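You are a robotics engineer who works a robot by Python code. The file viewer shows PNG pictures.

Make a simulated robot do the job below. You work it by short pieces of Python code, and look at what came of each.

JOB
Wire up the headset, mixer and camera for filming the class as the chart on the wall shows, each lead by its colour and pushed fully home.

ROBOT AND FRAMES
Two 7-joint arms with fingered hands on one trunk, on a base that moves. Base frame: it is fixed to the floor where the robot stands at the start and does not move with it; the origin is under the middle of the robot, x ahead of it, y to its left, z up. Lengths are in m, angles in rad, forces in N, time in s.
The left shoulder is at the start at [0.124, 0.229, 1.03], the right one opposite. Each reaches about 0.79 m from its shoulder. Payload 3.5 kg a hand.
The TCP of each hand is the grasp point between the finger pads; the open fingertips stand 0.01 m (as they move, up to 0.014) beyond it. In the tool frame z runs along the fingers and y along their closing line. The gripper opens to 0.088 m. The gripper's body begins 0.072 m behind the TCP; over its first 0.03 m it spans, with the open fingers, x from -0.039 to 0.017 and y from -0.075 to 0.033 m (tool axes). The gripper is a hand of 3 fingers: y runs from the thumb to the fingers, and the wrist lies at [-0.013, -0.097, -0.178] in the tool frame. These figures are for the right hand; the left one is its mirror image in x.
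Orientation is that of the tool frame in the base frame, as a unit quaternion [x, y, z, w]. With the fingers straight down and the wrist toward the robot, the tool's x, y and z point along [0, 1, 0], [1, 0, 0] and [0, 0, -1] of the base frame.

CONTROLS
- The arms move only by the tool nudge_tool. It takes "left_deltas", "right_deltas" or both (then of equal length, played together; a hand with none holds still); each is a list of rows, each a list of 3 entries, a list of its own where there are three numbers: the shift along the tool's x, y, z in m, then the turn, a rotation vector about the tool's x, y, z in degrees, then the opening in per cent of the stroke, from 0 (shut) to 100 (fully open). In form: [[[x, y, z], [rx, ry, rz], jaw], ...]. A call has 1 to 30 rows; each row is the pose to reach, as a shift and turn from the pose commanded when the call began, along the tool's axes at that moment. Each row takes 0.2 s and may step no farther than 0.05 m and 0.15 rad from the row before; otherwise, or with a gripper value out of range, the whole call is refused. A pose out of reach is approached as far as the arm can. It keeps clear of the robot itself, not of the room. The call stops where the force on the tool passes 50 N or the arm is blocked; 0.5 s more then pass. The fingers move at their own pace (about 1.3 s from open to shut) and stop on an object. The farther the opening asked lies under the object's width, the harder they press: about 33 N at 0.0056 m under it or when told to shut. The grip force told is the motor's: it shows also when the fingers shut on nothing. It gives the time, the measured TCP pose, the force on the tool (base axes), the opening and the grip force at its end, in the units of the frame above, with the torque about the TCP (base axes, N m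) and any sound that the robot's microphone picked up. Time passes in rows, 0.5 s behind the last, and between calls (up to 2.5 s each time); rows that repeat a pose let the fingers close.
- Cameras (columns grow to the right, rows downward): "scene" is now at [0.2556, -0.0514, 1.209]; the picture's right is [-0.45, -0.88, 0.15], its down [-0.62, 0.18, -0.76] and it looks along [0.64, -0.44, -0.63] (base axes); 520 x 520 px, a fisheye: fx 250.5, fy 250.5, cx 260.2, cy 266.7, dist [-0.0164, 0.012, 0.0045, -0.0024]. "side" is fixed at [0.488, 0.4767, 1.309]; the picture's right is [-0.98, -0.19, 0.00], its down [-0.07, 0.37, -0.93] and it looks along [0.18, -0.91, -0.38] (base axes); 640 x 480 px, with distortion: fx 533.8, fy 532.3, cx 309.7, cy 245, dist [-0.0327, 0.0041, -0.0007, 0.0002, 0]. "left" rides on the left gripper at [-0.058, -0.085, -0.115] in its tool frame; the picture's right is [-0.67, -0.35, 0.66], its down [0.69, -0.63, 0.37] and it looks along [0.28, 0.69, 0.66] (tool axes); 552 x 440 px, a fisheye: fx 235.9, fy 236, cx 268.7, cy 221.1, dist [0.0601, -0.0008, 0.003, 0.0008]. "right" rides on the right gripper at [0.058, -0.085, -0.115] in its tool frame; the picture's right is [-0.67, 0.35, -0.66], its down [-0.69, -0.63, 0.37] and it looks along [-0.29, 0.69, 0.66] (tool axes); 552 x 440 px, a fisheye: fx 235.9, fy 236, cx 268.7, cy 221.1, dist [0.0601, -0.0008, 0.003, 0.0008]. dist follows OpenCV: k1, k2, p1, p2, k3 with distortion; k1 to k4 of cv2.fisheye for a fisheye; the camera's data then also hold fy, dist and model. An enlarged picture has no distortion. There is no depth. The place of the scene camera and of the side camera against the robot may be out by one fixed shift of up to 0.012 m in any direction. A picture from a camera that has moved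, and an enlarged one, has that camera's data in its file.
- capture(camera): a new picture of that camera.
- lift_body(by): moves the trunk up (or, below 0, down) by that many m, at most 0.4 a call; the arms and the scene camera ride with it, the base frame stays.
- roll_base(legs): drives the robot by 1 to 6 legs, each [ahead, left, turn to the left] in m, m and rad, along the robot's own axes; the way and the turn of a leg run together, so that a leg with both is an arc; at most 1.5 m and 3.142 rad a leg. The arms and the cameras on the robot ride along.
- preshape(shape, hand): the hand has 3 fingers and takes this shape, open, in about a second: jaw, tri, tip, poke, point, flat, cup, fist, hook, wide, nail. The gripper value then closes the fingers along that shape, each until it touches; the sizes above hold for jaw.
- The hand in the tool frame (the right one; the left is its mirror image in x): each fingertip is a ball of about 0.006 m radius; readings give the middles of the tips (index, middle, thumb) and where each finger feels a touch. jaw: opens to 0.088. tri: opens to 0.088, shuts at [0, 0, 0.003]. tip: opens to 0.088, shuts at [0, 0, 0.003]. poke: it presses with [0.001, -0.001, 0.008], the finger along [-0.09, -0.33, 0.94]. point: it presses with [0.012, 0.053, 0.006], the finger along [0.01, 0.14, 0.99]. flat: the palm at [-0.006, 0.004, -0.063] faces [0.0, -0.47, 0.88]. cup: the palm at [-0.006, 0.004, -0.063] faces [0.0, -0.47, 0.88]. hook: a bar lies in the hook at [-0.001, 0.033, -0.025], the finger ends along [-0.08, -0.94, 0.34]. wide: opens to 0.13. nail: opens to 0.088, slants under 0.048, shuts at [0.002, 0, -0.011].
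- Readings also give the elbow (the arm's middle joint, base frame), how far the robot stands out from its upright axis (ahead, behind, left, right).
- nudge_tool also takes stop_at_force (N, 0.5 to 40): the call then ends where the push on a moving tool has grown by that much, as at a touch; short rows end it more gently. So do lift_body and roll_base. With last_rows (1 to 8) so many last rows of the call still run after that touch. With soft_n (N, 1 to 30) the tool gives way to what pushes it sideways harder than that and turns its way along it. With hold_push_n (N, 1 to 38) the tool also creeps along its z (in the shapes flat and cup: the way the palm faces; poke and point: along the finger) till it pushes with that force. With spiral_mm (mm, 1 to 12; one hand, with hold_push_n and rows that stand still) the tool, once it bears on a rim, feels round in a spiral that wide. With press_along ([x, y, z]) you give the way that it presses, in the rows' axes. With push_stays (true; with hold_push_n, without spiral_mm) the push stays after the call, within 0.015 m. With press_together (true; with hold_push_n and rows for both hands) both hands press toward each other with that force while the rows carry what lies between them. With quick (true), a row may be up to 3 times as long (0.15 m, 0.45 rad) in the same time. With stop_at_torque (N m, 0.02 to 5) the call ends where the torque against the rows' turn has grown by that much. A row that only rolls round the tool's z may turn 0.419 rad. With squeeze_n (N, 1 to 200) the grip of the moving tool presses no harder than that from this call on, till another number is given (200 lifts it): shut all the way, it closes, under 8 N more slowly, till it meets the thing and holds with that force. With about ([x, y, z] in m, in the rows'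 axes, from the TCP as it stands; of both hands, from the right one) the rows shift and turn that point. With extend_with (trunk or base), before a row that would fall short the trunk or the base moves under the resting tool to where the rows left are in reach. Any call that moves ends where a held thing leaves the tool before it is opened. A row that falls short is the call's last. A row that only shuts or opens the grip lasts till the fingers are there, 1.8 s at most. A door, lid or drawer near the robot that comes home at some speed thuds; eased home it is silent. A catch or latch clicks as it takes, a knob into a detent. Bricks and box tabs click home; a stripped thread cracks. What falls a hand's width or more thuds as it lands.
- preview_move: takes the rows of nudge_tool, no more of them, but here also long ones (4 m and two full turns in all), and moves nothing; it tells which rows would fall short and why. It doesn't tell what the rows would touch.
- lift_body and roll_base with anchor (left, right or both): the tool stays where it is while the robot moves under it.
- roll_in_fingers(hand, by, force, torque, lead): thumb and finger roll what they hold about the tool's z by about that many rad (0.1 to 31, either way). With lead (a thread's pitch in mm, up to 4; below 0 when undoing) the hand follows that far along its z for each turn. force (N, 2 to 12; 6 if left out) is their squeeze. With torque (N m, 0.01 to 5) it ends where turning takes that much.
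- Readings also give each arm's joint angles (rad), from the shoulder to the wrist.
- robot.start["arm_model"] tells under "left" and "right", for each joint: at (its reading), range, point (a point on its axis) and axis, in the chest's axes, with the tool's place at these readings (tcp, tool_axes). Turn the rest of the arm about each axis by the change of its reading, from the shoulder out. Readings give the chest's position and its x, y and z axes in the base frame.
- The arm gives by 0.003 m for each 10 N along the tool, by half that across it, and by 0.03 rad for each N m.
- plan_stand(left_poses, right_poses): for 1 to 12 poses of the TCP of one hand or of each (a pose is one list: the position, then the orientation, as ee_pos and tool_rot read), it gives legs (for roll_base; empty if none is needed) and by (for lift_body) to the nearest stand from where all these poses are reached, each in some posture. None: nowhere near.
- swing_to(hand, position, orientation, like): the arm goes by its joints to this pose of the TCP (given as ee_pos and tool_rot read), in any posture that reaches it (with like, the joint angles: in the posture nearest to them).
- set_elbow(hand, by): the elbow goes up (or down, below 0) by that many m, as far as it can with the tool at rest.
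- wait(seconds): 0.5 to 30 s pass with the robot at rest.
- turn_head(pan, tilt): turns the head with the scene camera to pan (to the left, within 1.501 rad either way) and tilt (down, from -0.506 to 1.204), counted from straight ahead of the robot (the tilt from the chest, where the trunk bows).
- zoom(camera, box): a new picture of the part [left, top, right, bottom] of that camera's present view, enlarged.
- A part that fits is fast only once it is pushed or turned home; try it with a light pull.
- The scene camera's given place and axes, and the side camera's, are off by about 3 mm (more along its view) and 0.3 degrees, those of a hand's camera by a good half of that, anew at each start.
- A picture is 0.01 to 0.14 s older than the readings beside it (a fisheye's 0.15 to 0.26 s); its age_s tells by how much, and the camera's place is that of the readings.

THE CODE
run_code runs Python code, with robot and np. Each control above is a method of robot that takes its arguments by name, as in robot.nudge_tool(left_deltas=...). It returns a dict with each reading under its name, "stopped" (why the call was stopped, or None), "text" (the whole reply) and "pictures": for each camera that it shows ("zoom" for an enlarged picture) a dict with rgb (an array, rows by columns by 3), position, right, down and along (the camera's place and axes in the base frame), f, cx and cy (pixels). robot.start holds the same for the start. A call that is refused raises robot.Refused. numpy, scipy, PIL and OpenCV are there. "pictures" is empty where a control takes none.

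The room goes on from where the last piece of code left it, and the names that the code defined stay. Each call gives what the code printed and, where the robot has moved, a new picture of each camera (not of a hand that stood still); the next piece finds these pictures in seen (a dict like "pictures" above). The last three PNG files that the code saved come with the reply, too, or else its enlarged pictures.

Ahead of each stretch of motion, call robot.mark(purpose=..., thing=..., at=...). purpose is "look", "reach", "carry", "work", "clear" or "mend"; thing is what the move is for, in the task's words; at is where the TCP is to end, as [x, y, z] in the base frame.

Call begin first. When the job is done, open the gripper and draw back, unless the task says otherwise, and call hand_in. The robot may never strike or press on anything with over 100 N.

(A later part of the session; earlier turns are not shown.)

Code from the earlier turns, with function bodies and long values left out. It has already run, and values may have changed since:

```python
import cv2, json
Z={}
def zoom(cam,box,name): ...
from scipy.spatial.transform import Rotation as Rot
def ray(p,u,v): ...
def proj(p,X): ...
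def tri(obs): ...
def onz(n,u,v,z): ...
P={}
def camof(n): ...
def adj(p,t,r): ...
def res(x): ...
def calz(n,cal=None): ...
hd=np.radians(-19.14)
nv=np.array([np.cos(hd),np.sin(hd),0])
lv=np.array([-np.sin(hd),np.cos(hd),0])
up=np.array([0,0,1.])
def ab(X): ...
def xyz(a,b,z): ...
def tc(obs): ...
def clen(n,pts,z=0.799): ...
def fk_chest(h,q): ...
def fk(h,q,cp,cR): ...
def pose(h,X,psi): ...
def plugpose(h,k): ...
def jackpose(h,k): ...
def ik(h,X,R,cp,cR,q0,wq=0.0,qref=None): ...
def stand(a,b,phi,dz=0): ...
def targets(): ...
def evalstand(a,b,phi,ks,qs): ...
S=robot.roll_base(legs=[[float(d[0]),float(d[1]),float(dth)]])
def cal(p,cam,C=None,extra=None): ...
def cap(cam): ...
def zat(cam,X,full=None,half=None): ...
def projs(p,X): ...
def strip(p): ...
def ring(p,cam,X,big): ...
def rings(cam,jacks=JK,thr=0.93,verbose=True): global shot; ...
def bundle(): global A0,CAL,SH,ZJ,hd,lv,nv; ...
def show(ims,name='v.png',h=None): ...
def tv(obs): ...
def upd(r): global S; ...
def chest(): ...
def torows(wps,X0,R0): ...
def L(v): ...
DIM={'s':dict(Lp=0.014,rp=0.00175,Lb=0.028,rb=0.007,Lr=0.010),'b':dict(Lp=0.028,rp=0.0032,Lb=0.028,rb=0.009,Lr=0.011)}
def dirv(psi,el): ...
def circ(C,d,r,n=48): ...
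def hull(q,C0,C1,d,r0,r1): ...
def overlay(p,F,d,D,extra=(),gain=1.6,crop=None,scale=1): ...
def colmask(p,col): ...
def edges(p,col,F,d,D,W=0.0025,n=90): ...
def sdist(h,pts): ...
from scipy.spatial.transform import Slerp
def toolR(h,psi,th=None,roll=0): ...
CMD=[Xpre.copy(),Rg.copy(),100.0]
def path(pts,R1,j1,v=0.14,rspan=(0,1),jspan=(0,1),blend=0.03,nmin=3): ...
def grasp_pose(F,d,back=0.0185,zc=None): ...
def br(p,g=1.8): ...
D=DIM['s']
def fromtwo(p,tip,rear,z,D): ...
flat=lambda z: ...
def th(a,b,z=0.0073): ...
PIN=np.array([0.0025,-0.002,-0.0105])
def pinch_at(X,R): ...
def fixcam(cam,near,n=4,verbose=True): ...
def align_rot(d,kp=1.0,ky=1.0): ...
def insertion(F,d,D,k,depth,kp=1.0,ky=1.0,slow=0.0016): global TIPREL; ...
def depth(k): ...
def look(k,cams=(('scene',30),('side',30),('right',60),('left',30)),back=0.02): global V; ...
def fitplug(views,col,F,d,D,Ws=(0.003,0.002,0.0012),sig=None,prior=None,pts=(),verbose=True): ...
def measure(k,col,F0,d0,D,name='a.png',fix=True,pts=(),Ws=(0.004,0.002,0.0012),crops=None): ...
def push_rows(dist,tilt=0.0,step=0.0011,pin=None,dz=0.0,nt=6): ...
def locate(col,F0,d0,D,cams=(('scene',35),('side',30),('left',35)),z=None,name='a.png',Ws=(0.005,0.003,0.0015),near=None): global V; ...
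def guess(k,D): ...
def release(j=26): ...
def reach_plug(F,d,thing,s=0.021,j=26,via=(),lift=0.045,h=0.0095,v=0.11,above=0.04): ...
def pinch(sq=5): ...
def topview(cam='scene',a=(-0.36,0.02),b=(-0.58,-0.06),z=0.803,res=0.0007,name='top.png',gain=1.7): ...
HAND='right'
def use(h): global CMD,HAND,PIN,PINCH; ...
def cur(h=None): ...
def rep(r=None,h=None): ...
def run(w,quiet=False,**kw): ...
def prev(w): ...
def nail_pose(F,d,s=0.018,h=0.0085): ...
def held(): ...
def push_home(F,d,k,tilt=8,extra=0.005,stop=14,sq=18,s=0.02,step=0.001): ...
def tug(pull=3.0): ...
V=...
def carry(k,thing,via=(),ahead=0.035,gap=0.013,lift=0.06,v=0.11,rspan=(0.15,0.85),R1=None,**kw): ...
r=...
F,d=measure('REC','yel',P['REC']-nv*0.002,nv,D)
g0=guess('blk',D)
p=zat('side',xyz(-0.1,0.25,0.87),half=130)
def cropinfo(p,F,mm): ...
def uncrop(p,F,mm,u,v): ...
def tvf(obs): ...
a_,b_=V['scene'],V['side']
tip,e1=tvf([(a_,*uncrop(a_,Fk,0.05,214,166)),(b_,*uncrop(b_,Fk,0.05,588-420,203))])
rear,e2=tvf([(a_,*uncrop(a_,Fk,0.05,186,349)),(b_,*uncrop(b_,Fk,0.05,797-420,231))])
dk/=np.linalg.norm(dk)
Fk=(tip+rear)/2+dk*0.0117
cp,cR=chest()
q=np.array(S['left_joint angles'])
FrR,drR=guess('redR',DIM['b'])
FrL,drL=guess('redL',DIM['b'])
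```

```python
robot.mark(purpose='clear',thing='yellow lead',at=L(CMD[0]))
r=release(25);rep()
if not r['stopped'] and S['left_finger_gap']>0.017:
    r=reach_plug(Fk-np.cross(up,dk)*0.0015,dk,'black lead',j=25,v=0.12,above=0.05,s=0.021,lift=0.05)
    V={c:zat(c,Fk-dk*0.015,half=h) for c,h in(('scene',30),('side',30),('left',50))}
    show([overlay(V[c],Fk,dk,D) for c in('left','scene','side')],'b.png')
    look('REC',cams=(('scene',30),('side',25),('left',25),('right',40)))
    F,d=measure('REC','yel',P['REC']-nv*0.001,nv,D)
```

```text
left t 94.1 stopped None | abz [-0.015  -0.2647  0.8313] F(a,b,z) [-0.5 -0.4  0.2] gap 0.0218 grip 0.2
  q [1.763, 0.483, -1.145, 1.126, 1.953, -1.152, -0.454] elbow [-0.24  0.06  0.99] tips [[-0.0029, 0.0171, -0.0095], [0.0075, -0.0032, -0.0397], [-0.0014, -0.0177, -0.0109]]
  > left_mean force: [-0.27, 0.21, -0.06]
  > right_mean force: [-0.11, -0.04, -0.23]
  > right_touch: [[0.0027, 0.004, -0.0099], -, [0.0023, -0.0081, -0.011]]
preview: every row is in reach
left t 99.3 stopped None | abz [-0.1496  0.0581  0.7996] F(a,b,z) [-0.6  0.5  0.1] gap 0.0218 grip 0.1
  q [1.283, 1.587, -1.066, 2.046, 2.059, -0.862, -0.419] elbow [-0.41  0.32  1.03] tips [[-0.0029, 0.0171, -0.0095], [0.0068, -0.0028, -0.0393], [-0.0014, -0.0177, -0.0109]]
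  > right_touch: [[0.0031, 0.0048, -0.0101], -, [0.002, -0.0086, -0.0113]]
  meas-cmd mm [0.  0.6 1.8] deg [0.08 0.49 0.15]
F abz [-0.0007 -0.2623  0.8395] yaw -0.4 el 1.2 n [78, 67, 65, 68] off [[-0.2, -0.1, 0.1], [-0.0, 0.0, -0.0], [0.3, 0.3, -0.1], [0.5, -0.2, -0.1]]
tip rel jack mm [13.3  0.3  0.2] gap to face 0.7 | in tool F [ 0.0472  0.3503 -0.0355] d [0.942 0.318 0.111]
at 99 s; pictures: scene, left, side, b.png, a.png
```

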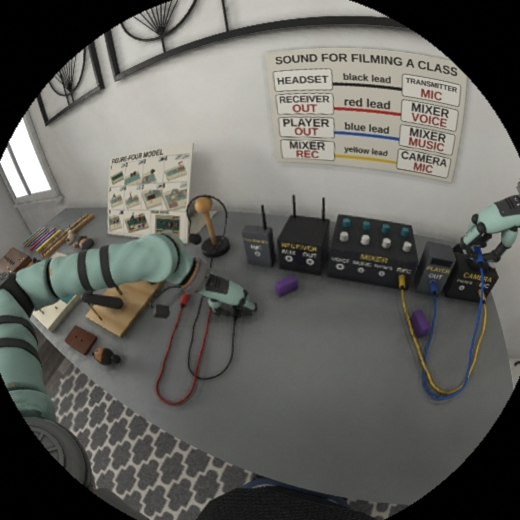

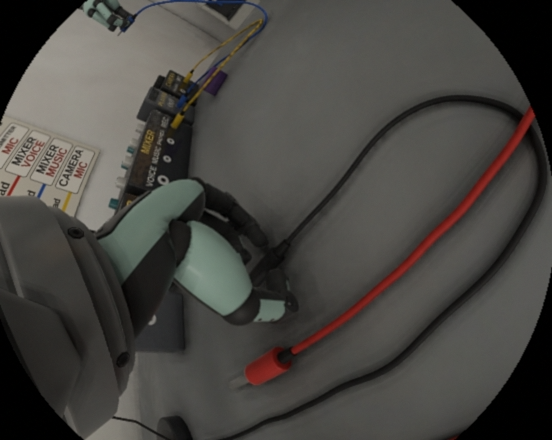

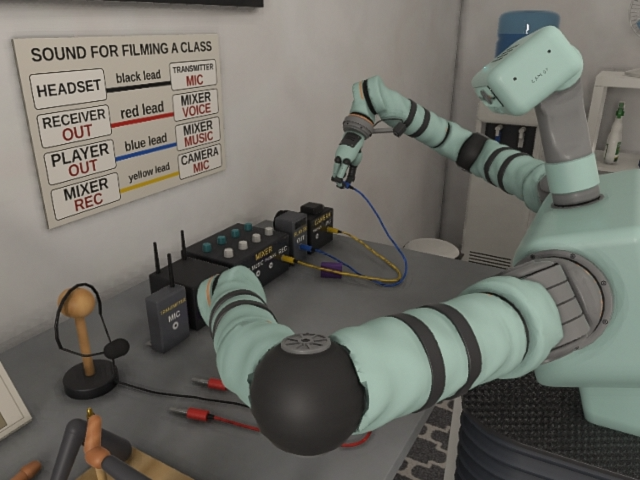

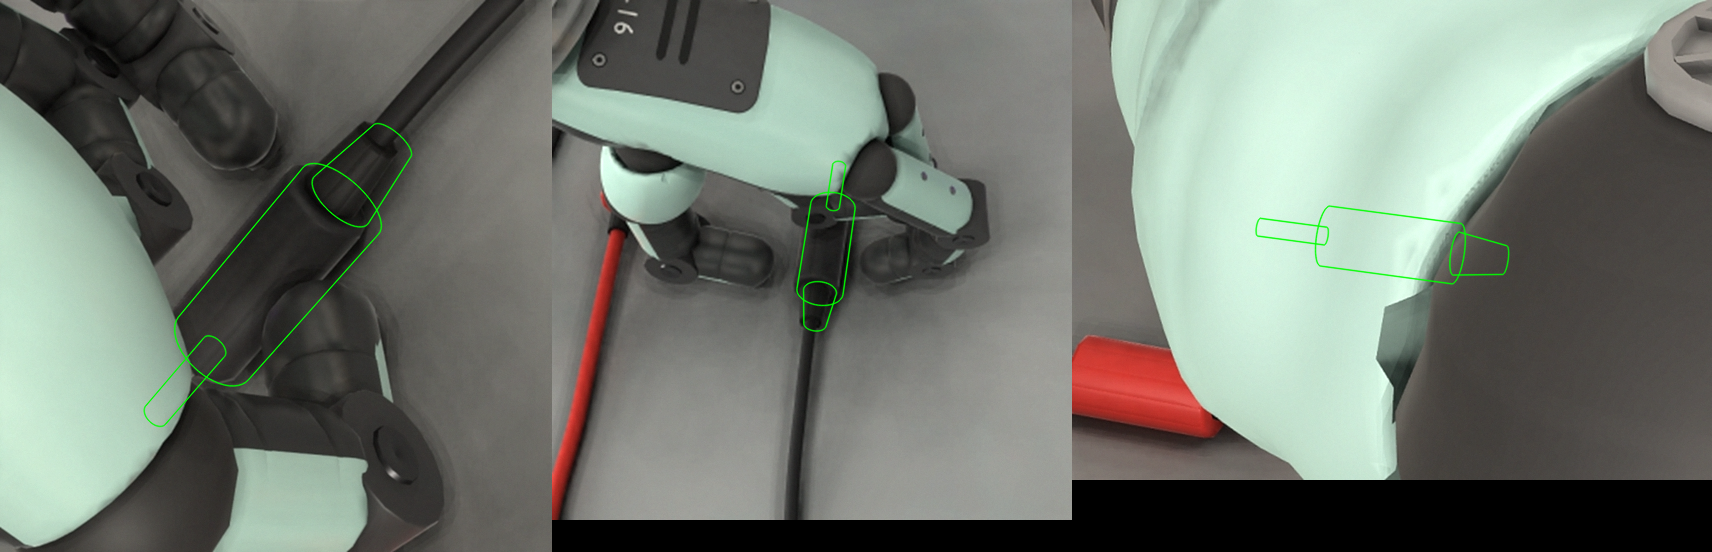

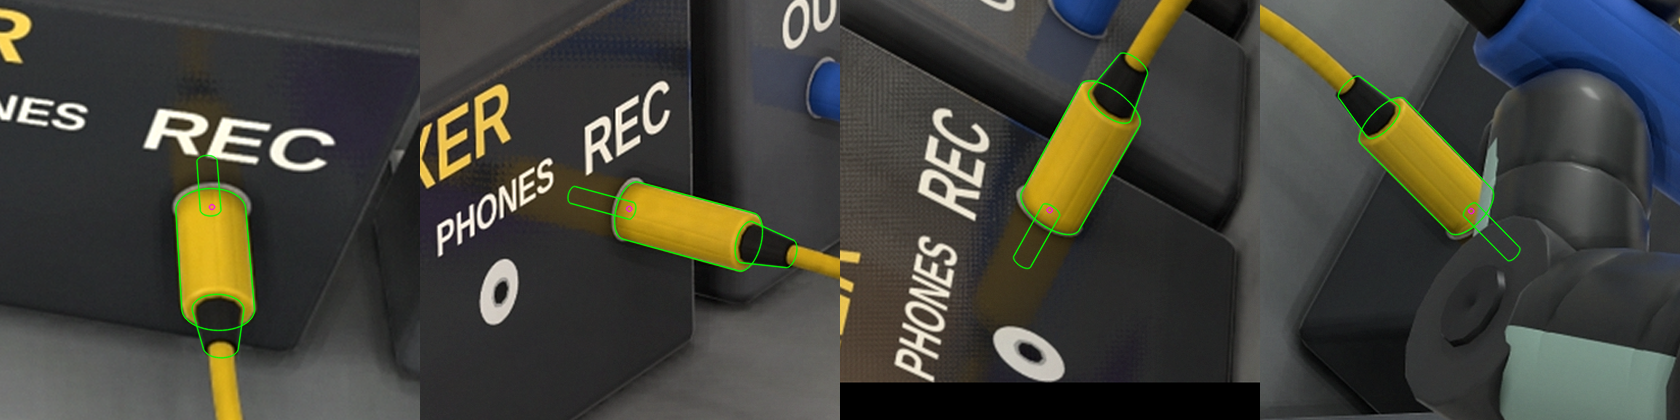

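```python
use('right')
Rj=toolR('right',hd);Xp=pinch_at(P['MUSIC']-nv*(0.035+0.016),Rj)
robot.mark(purpose='carry',thing='blue lead',at=L(Xp))
w=path([xyz(-0.125,-0.245,0.985),xyz(-0.125,-0.17,0.905)],Rj,0,v=0.08,blend=0.06)
if prev(w):
    r=run(w);held()
    p=zat('side',xyz(-0.15,-0.3,0.85),half=90);p2=zat('scene',xyz(-0.17,-0.28,0.83),half=100)
    show([br(p,1.5),br(p2,1.5)],'a.png')
```

```text
preview: every row is in reach
right t 103.0 stopped None | abz [-0.1279 -0.1703  0.9037] F(a,b,z) [-0.1 -0.3 -0.3] gap 0.0075 grip 2.8
  q [1.639, 0.768, -0.874, 1.737, 2.007, -1.48, 0.099] elbow [-0.25 -0.52  0.99] tips [[0.0028, 0.0075, -0.0113], [-0.0076, -0.002, -0.045], [0.0014, -0.0133, -0.0115]]
  > right_touch: [[0.0017, 0.0041, -0.0101], -, [0.002, -0.0083, -0.0111]]
  meas-cmd mm [-2.9 -0.3 -1.3] deg [ 0.08  0.3  -0.01]
tip separation 20.8
at 103 s; pictures: scene, right, side, a.png
```

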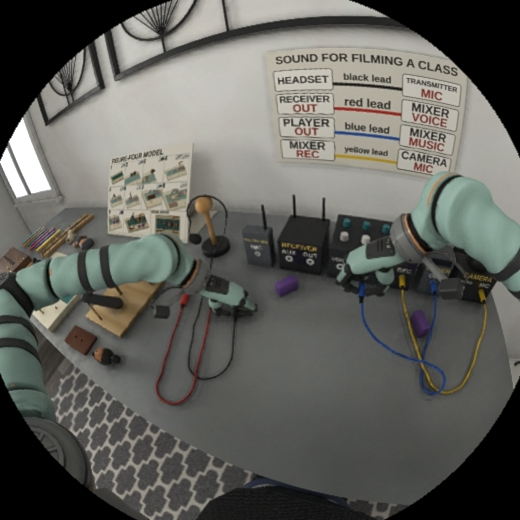

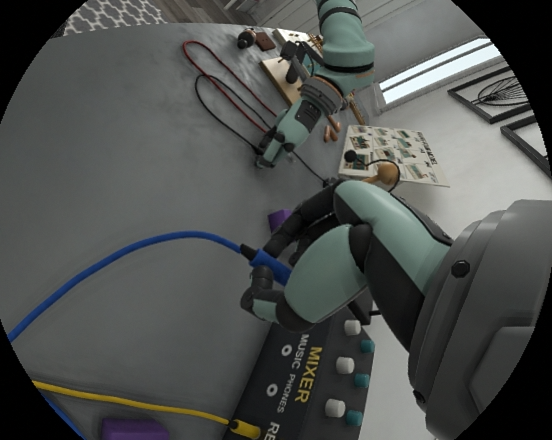

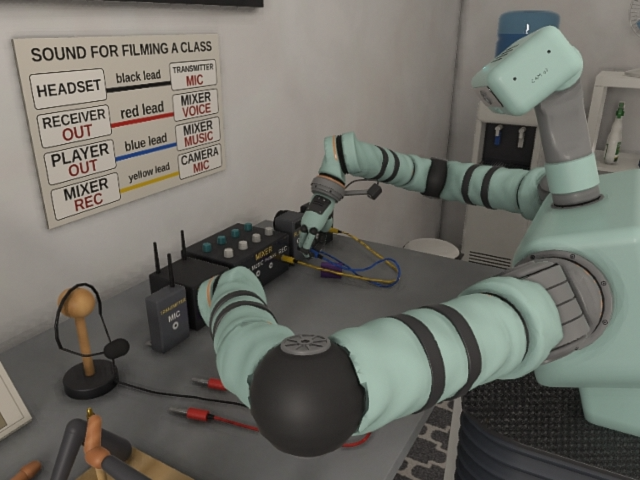

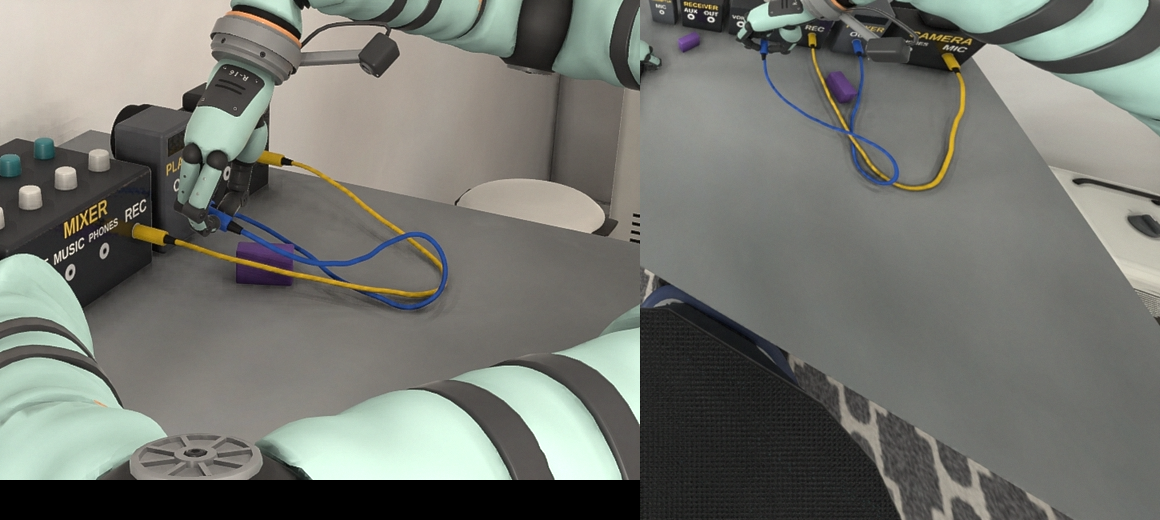

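```python
w=path([Xp+up*0.012-nv*0.04+lv*0.004,Xp+up*0.001],Rj,0,v=0.05,blend=0.03)
if prev(w):
    r=run(w);held()
    p=zat('side',xyz(-0.13,-0.3,0.83),half=70);p2=zat('scene',xyz(-0.15,-0.29,0.81),half=70)
    show([br(p,1.5),br(p2,1.5)],'b.png')
    look('MUSIC',back=0.033,cams=(('scene',30),('side',30),('right',60),('left',30)))
    SG={'left':0.0005,'scene':0.0003,'side':0.0003,'right':0.0006}
    X,R=cur();d0=dirv(hd,np.radians(8))
    F,d=measure('MUSIC','blu',X+R@PIN+d0*0.02-up*0.002,d0,D,Ws=(0.005,0.004,0.002,0.0012))
```

```text
preview: every row is in reach
right t 105.8 stopped None | abz [-0.0494 -0.1673  0.8284] F(a,b,z) [-0.2 -0.2  0.4] gap 0.0062 grip 3.9
  q [1.552, 0.611, -0.871, 1.365, 1.932, -1.428, -0.239] elbow [-0.24 -0.48  0.94] tips [[0.0033, 0.0069, -0.011], [-0.007, -0.0021, -0.0466], [0.0006, -0.0124, -0.0099]]
  > right_touch: [[0.0026, 0.004, -0.0097], -, [0.002, -0.008, -0.0101]]
  meas-cmd mm [-2.4  1.2 -2.1] deg [ 0.08  0.3  -0.01]
tip separation 19.5
F abz [-0.0342 -0.1684  0.8419] yaw 8.8 el 14.4 n [50, 34, 49, 35] off [[0.0, 0.3, 0.0], [0.0, -0.1, 0.2], [-0.6, -0.9, -0.5], [0.3, 0.2, -0.1]]
tip rel jack mm [-20.8   4.2   5.8] gap to face 34.2 | in tool F [-0.0143  0.0001 -0.0095] d [-0.983  0.148 -0.113]
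at 106 s; pictures: scene, right, side, b.png, a.png
```

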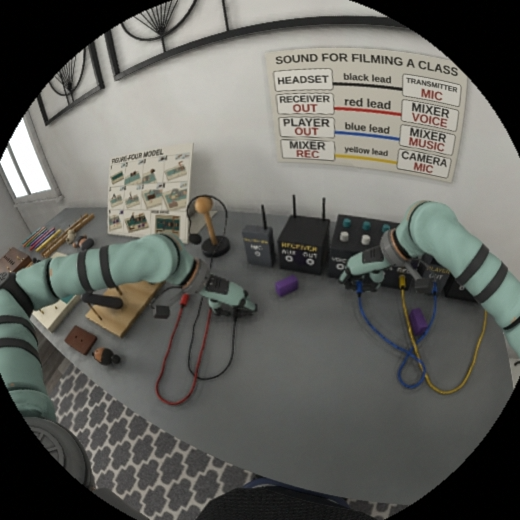

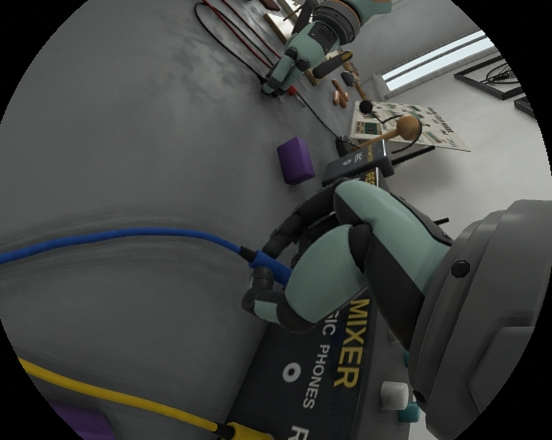

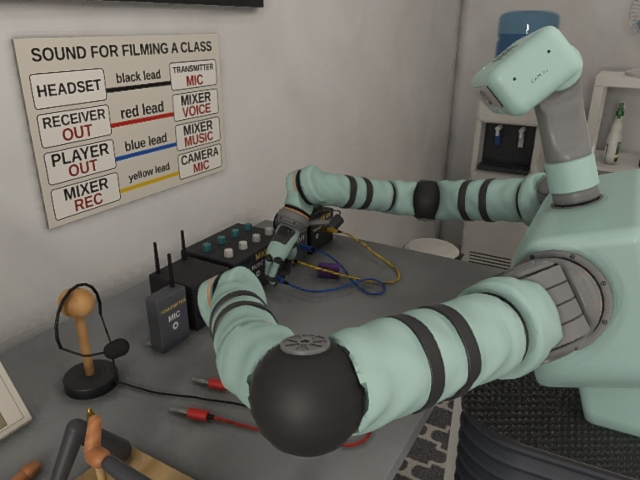

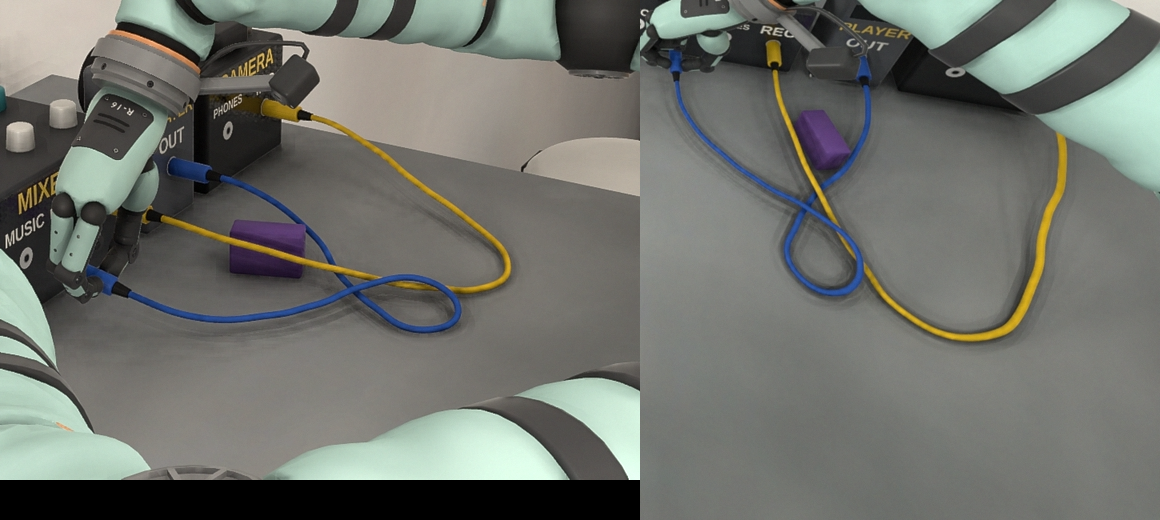

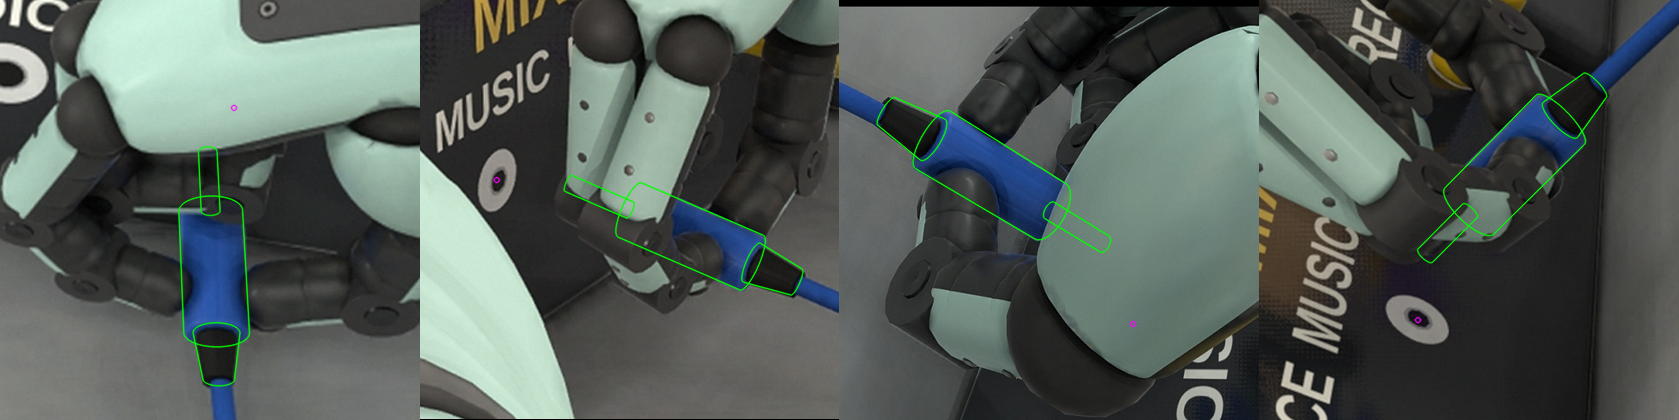

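```python
Fb,db=F,d
t1=topview(name=None,a=(-0.30,0.0),b=(-0.50,-0.12),res=0.0006)
def eraser2():
    p=robot.zoom(camera='side',box=[295,225,405,335])['pictures']['zoom']
    return np.hstack([br(Z['d4'])[100:300,120:380],br(p)[100:300,120:380]])
e=cv2.resize(eraser2(),None,fx=2,fy=2)
show([t1,e],'a.png')
```

```text
at 106 s; pictures: a.png
```

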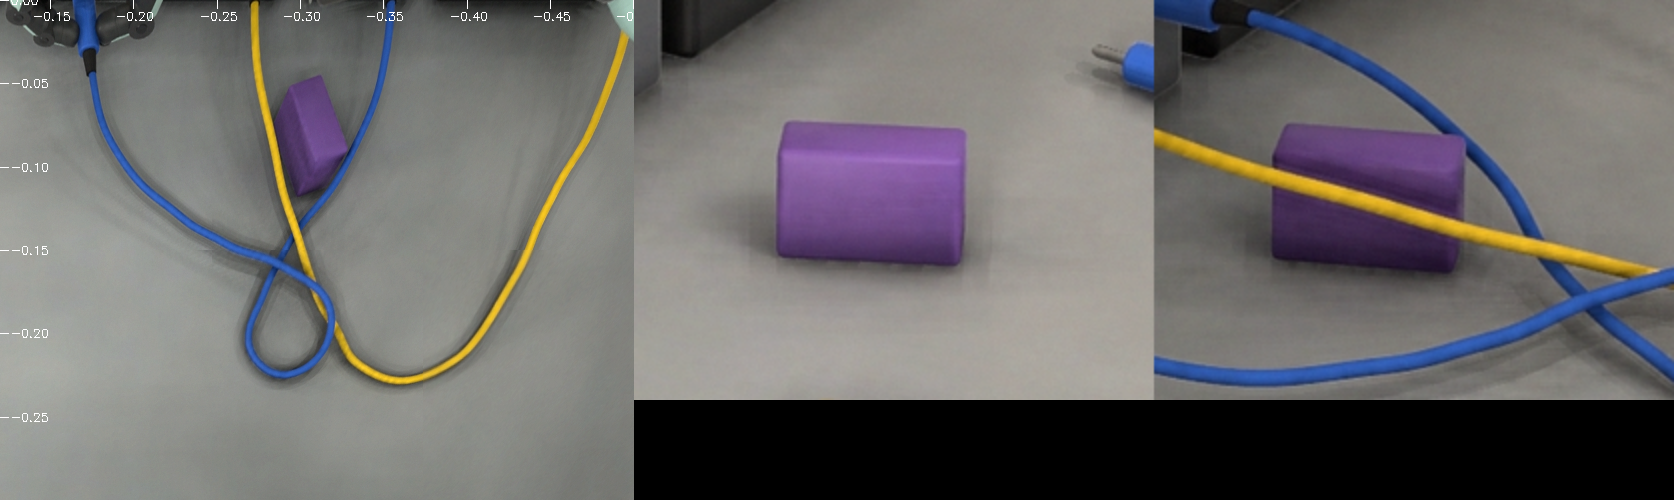

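```python
def approach(F,d,D,k,a1=-0.004,kp=1.0,ky=1.0,n=8):
    X0,R0,j0=CMD;tip=F+d*D['Lp'];Q=align_rot(d,kp,ky);a0=(tip-P[k])@nv;w=[]
    sp=Slerp([0,1],Rot.from_matrix([np.eye(3),Q]))
    for i in range(1,n+1):
        t=0.5-0.5*np.cos(np.pi*i/n);Qi=sp(t).as_matrix()
        w.append((P[k]+nv*(a0+(a1-a0)*t)+(tip-P[k]-nv*a0)*(1-t)+Qi@(X0-tip),Qi@R0,j0))
    return w
w=approach(Fb,db,D,'MUSIC',kp=0.78)
robot.mark(purpose='work',thing='blue lead into mixer MUSIC',at=L(w[-1][0]+nv*0.018))
if prev(w):
    r=run(w,squeeze_n=9)
    look('MUSIC',back=0.025,cams=(('scene',30),('side',30),('right',60),('left',30)))
    F,d=measure('MUSIC','blu',P['MUSIC']-nv*0.018,dirv(hd,0.05),D,Ws=(0.004,0.002,0.0012))
    t1=topview(name=None,a=(-0.30,0.0),b=(-0.50,-0.12),res=0.0006)
    show([t1,cv2.resize(eraser2(),None,fx=2,fy=2)],'b.png')
```

```text
preview: every row is in reach
right t 107.6 stopped None | abz [-0.0352 -0.1694  0.8272] F(a,b,z) [-0.4  0.3 -0.4] gap 0.0064 grip 4.3
  q [1.623, 0.545, -0.901, 1.14, 2.058, -1.51, -0.124] elbow [-0.23 -0.46  0.96] tips [[0.0033, 0.0069, -0.011], [-0.007, -0.0021, -0.0466], [0.0006, -0.0124, -0.0099]]
  > right_touch: [[0.0017, 0.0029, -0.009], -, [0.0021, -0.0083, -0.01]]
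  meas-cmd mm [-2.6 -0.7 -2.9] deg [ 0.16  0.11 -0.02]
F abz [-0.0186 -0.1697  0.8381] yaw 0.1 el 3.9 n [56, 50, 46, 43] off [[-0.1, -0.0, -0.0], [0.0, 0.0, 0.0], [0.3, -0.1, 0.1], [0.1, 0.0, 0.0]]
tip rel jack mm [-4.6  0.9 -0.6] gap to face 18.6 | in tool F [-0.0136  0.0009 -0.0087] d [-0.981  0.15  -0.126]
at 108 s; pictures: scene, right, side, a.png, b.png
```

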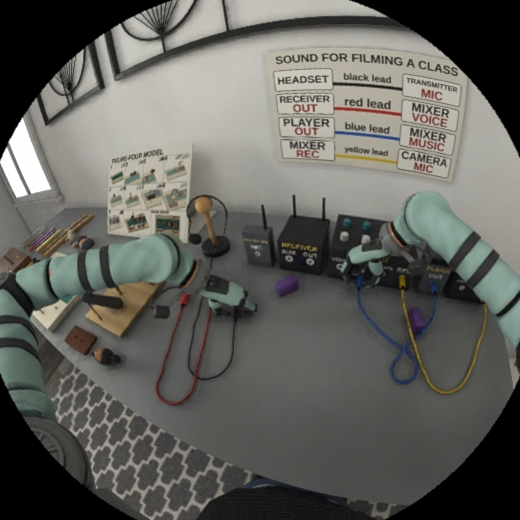

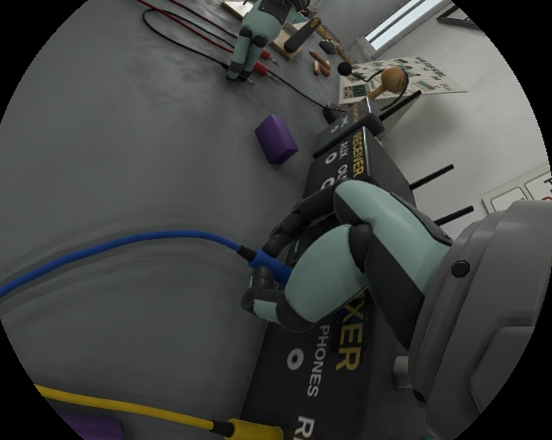

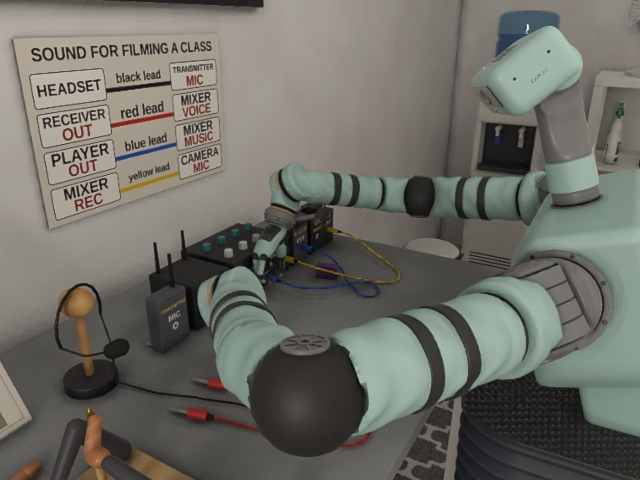

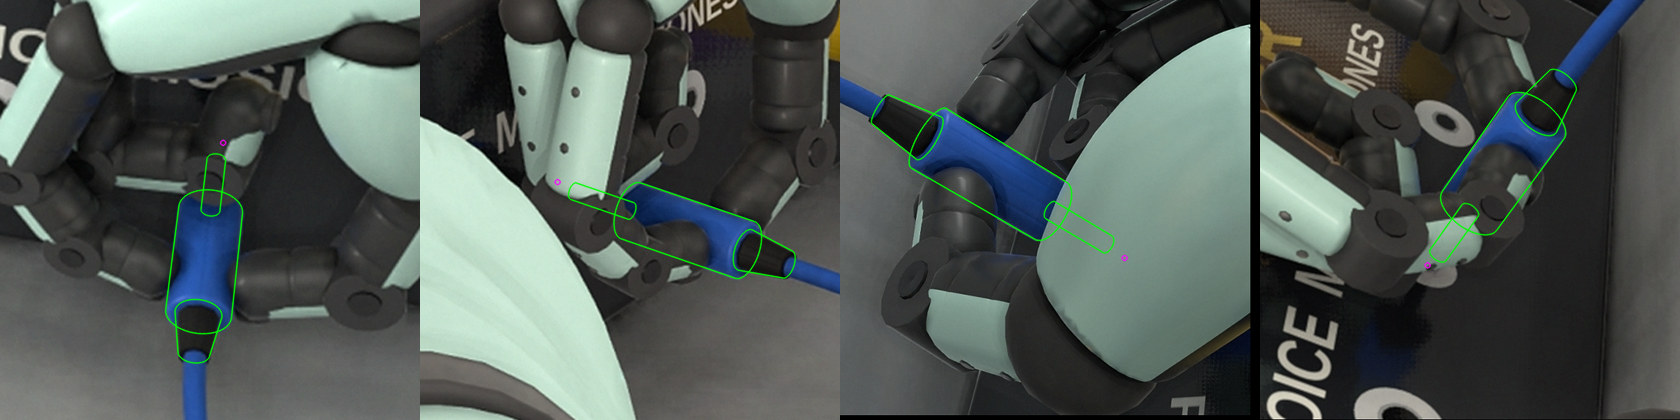

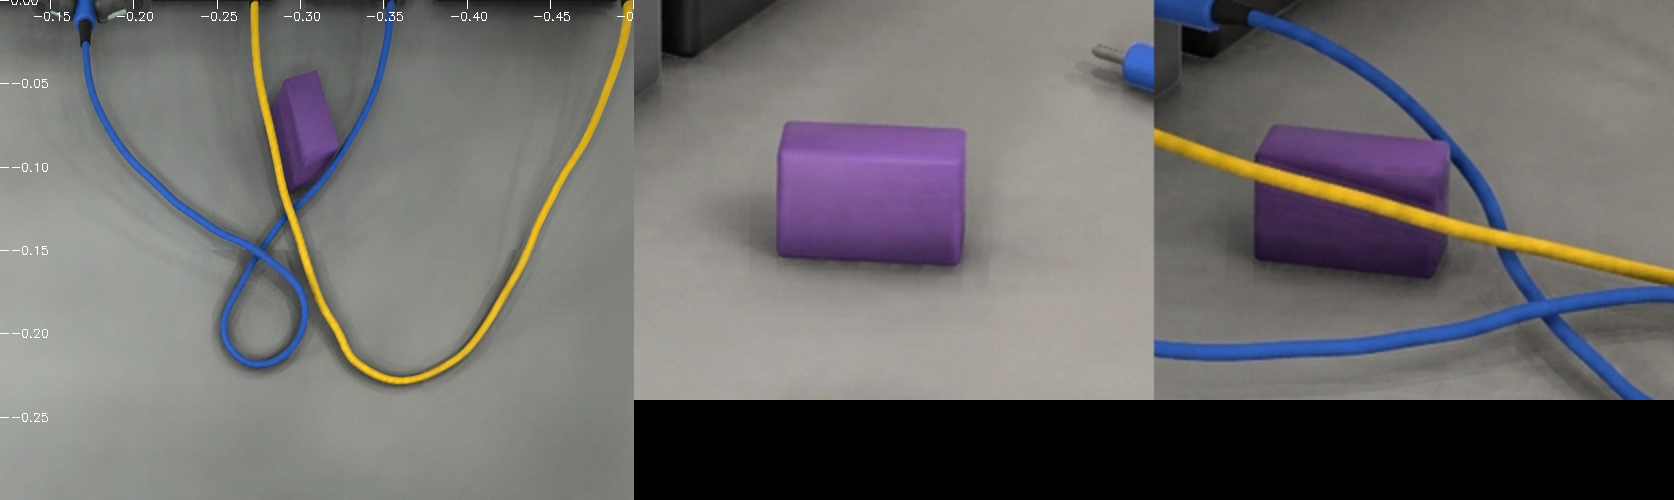

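```python
def enter(F,d,D,k,depth_=0.006,kp=0.0,ky=1.0,step=0.0014):
    global TIPREL
    X0,R0,j0=CMD;tip=F+d*D['Lp'];Q=align_rot(d,kp,ky);a0=(tip-P[k])@nv;w=[];n=int(np.ceil((depth_-a0)/step))
    sp=Slerp([0,1],Rot.from_matrix([np.eye(3),Q]))
    for i in range(1,n+1):
        u=min(1,i/2);Qi=sp(u).as_matrix()
        w.append((P[k]+nv*(a0+(depth_-a0)*i/n)+(tip-P[k]-nv*a0)*(1-u)+Qi@(X0-tip),Qi@R0,j0))
    TIPREL=R0.T@(tip-X0);return w
r=run(enter(F,d,D,'MUSIC',0.007),stop_at_force=4,squeeze_n=12)
print('tip (if no slip)',depth('MUSIC'))
look('MUSIC',cams=(('scene',30),('side',30),('right',60),('left',30)))
F,d=measure('MUSIC','blu',CMD[0]+CMD[1]@TIPREL-nv*0.0145,nv,D)
```

```text
right t 110.0 stopped stopped in row 9 (right hand): the force on the tool changed by as much as was asked; the commanded pose now lies on the row's line, as far along as the tool got | abz [-0.0252 -0.1692  0.8276] F(a,b,z) [ 1.  -0.2  1.2] gap 0.0055 grip 11.7
  q [1.635, 0.527, -0.894, 1.082, 2.063, -1.518, -0.157] elbow [-0.23 -0.45  0.96] tips [[0.0045, 0.0073, -0.0096], [-0.0071, -0.0016, -0.0489], [0.001, -0.0125, -0.012]]
  > right_touch: [[0.0037, 0.0039, -0.0089], -, [0.0035, -0.0086, -0.0095]]
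  meas-cmd mm [-0.   0.3 -3.1] deg [ 0.14 -0.   -0.06]
tip (if no slip) [2.8386 0.     0.    ]
F abz [-0.01   -0.1707  0.839 ] yaw 1.0 el 4.8 n [66, 46, 51, 41] off [[-0.0, 0.1, 0.1], [0.0, 0.1, -0.1], [-0.2, -1.0, -0.1], [0.2, 0.1, 0.2]]
tip rel jack mm [4.  0.1 0.5] gap to face 10.0 | in tool F [-0.0148  0.0009 -0.0091] d [-0.976  0.166 -0.141]
at 110 s; pictures: scene, right, side, a.png
```

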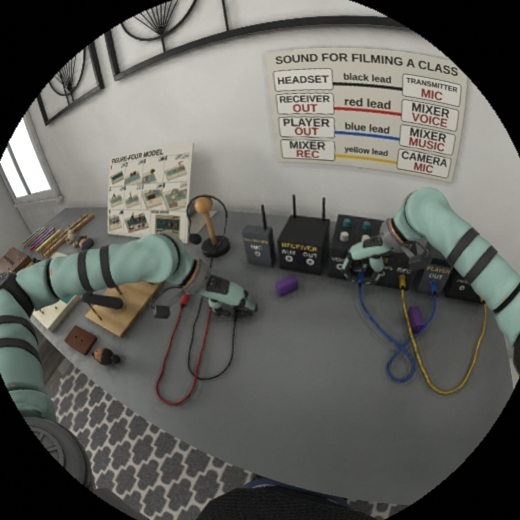

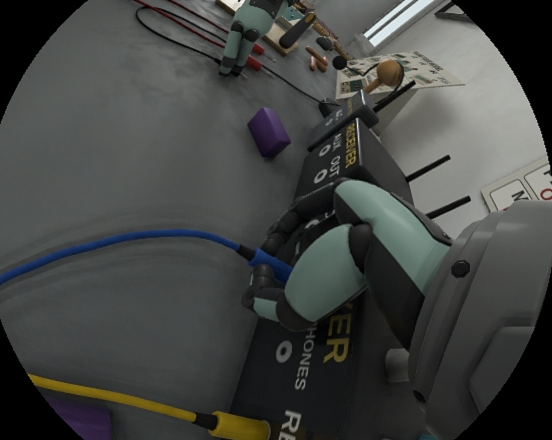

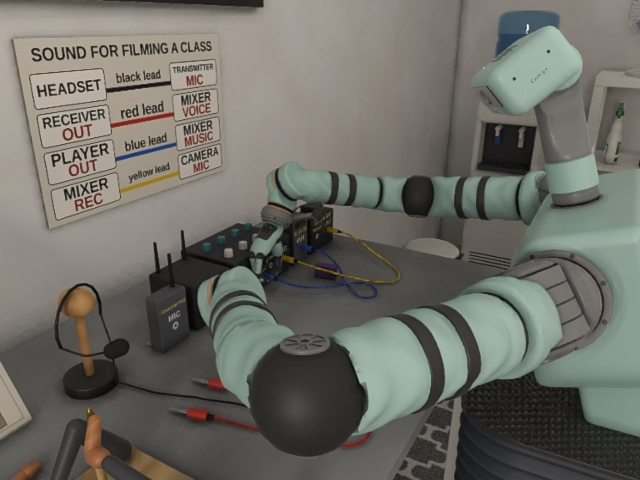

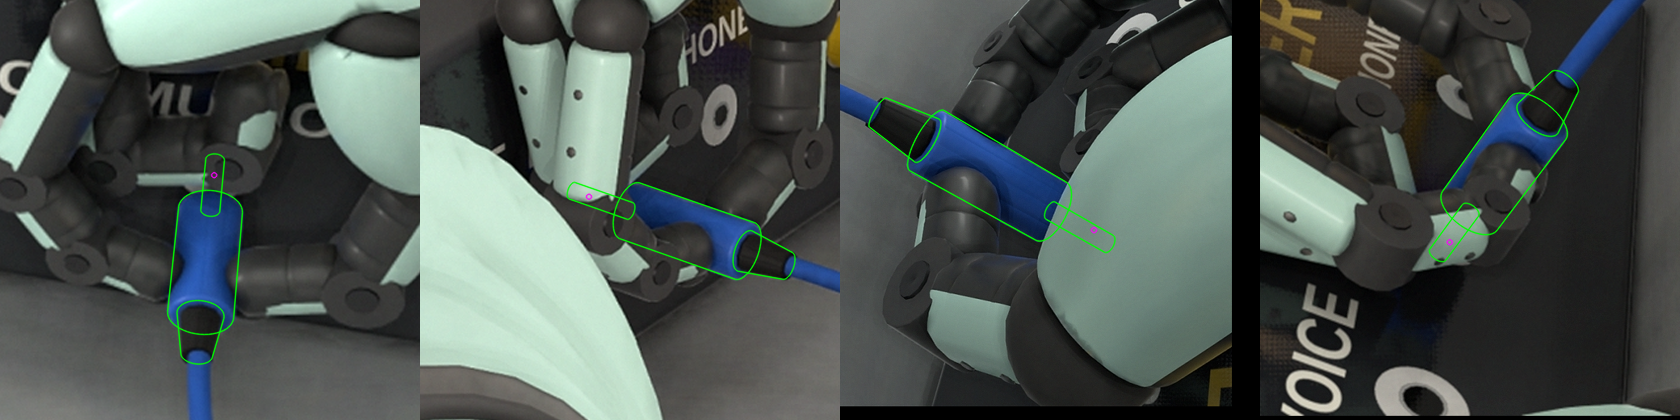

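```python
def push_home(F,d,k,tilt=8,yaw=0,extra=0.005,stop=14,sq=18,s=0.02,step=0.001,nt=7):
    X0,R0,j0=CMD;t=np.array(S[HAND+'_fingertips']);pin=(t[0]+t[2])/2;G=X0+R0@pin
    off=(F-d*s)-P[k];gap=-off@nv-s;off=off-nv*(off@nv)
    dist=gap-0.0005+extra;n=min(30,int(np.ceil(dist/step)));w=[]
    for i in range(1,n+1):
        u=min(1,i/nt);u=u*u*(3-2*u);u2=min(1,i/3)
        R=(Rot.from_rotvec(-lv*np.radians(tilt)*u)*Rot.from_rotvec(up*np.radians(yaw)*u)).as_matrix()@R0
        w.append((G+nv*dist*i/n-off*u2*0.8-R@pin,R,j0))
    if prev(w): return run(w,stop_at_force=stop,squeeze_n=sq)
r=push_home(F,d,'MUSIC',tilt=24,yaw=7,stop=18,s=0.018,step=0.0009,nt=9,extra=0.0045)
if 'snap' in r['text']: r=tug(pull=5)
look('MUSIC',cams=(('scene',30),('side',30),('right',60),('left',30)))
F,d=measure('MUSIC','blu',P['MUSIC']-nv*0.002,nv,D)
t1=topview(name=None,a=(-0.30,0.0),b=(-0.50,-0.12),res=0.0006)
show([t1,cv2.resize(eraser2(),None,fx=2,fy=2)],'b.png')
```

```text
preview: every row is in reach
right t 113.5 stopped None | abz [-0.0111 -0.1683  0.8314] F(a,b,z) [-9.6  2.  -2.2] gap 0.0061 grip 18.7
  q [1.55, 0.602, -0.88, 1.374, 1.682, -1.293, -0.304] elbow [-0.24 -0.48  0.94] tips [[0.0029, 0.0068, -0.0105], [-0.0071, -0.0016, -0.0489], [0.004, -0.0111, -0.0118]]
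  > right_touch: [[0.0008, 0.0036, -0.0086], -, [0.0043, -0.0077, -0.0102]]
  > heard: snap
  meas-cmd mm [-3.8  0.5 -2.8] deg [ 0.2   0.28 -0.37]
right t 114.7 stopped None | abz [-0.0122 -0.1702  0.8315] F(a,b,z) [2.6 0.1 0.3] gap 0.0062 grip 11.3
  q [1.546, 0.613, -0.881, 1.398, 1.676, -1.295, -0.283] elbow [-0.25 -0.48  0.94] tips [[0.0051, 0.007, -0.0112], [-0.007, -0.0018, -0.0501], [0.0018, -0.0123, -0.0111]]
  > right_touch: [[0.0045, 0.0034, -0.0102], -, [0.0014, -0.0079, -0.011]]
  meas-cmd mm [ 1.  -1.3 -2.7] deg [ 0.26  0.27 -0.01]
F abz [-0.002  -0.1706  0.8401] yaw 0.9 el 1.1 n [61, 28, 55, 38] off [[-0.1, 0.1, 0.0], [-0.0, 0.0, -0.0], [0.1, -0.6, -0.4], [0.3, 0.1, 0.2]]
tip rel jack mm [12.   0.2  0.7] gap to face 2.0 | in tool F [-0.0125 -0.0014 -0.0014] d [-0.94   0.055  0.338]
at 115 s; pictures: scene, right, side, a.png, b.png
```

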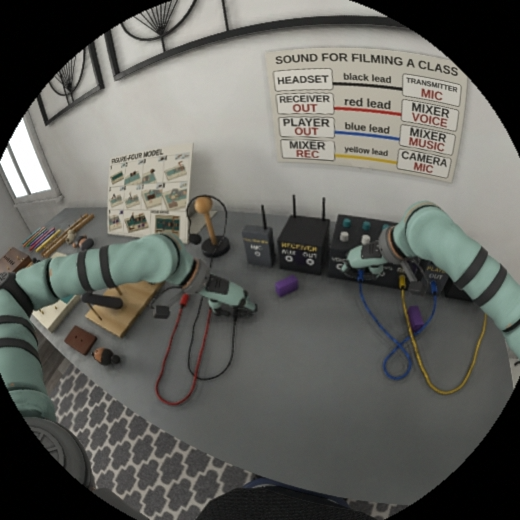

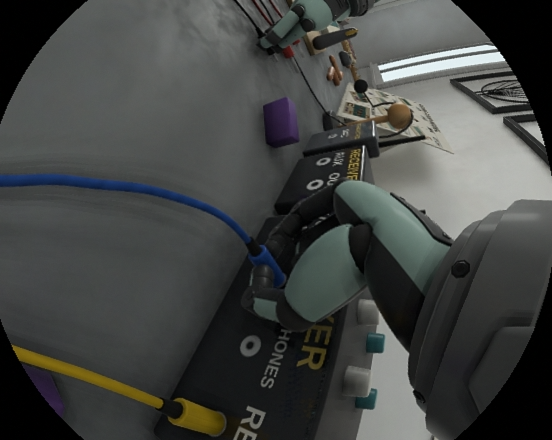

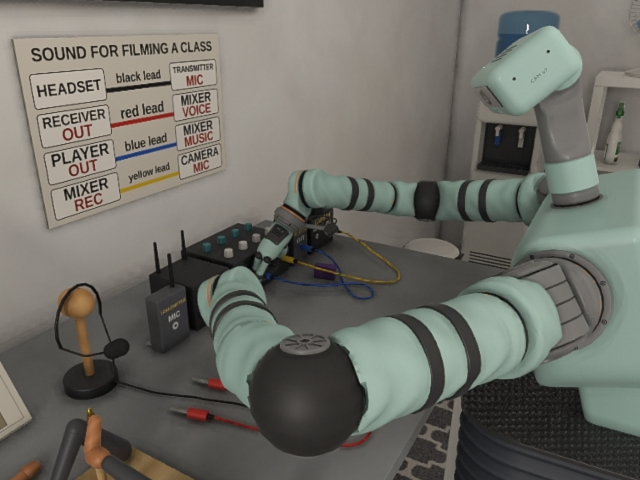

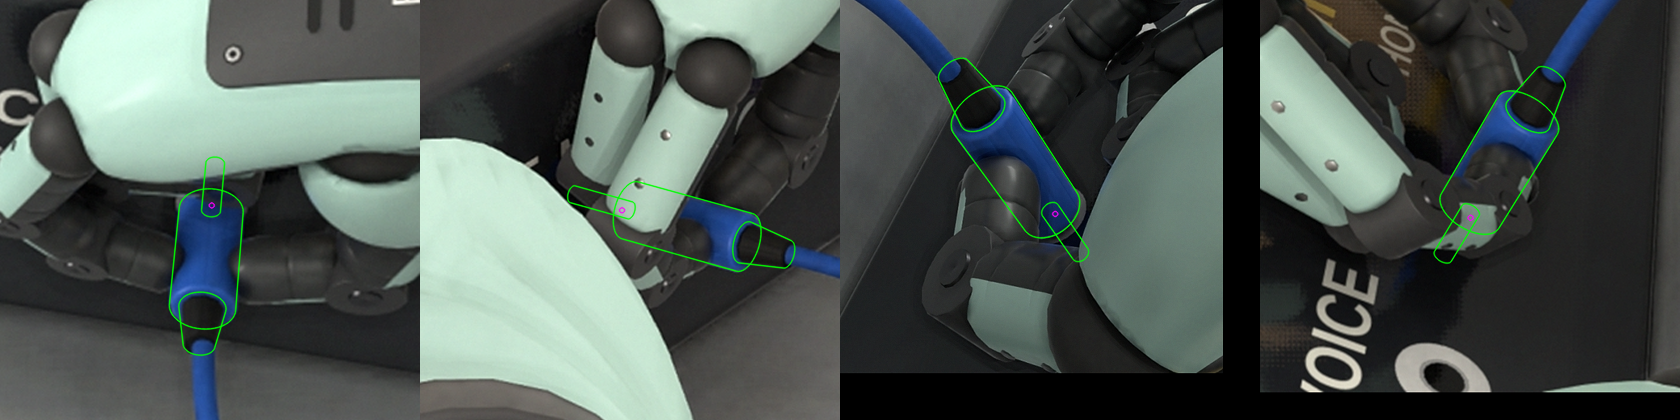

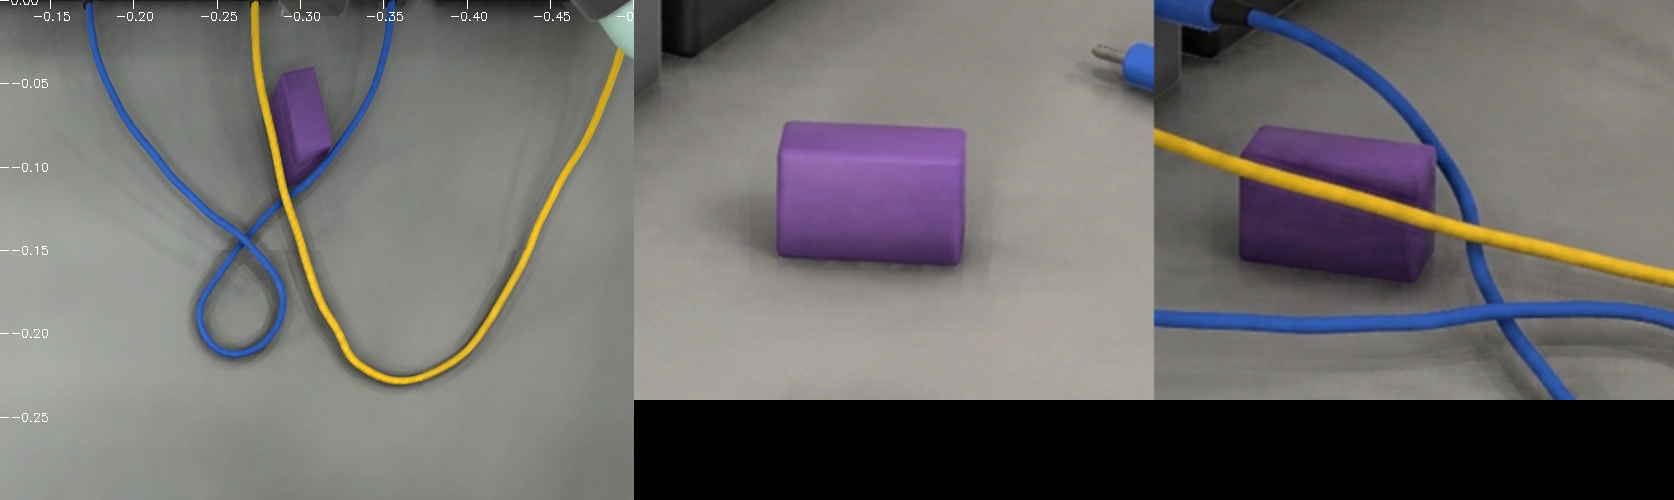

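```python
X0,R0,j0=CMD
w=[(X0+nv*s-up*0.0005*min(1,s/0.003),R0,j0) for s in np.linspace(0.0012,0.0095,8)]
r=run(w,stop_at_force=20,squeeze_n=20)
look('MUSIC',cams=(('scene',30),('side',30),('right',60),('left',30)))
F,d=measure('MUSIC','blu',P['MUSIC']-nv*0.001,nv,D)
```

```text
right t 116.7 stopped None | abz [-0.0104 -0.1676  0.8324] F(a,b,z) [-16.2   1.3  -0.9] gap 0.0061 grip 20.3
  q [1.552, 0.595, -0.878, 1.356, 1.686, -1.292, -0.316] elbow [-0.24 -0.48  0.94] tips [[0.0042, 0.0068, -0.0104], [-0.0071, -0.001, -0.0488], [0.003, -0.0117, -0.0122]]
  > right_touch: [[0.0011, 0.003, -0.009], -, [0.0029, -0.008, -0.009]]
  meas-cmd mm [-6.8  1.2 -1.3] deg [ 0.2   0.17 -0.25]
F abz [-0.0005 -0.1704  0.8403] yaw -0.5 el 0.6 n [57, 36, 44, 43] off [[-0.1, 0.1, 0.0], [-0.0, 0.1, -0.1], [0.0, -0.8, -0.1], [0.2, -0.0, 0.4]]
tip rel jack mm [13.5 -0.   0.8] gap to face 0.5 | in tool F [-0.0053 -0.0016 -0.0049] d [-0.938  0.032  0.346]
at 117 s; pictures: scene, right, side, a.png
```

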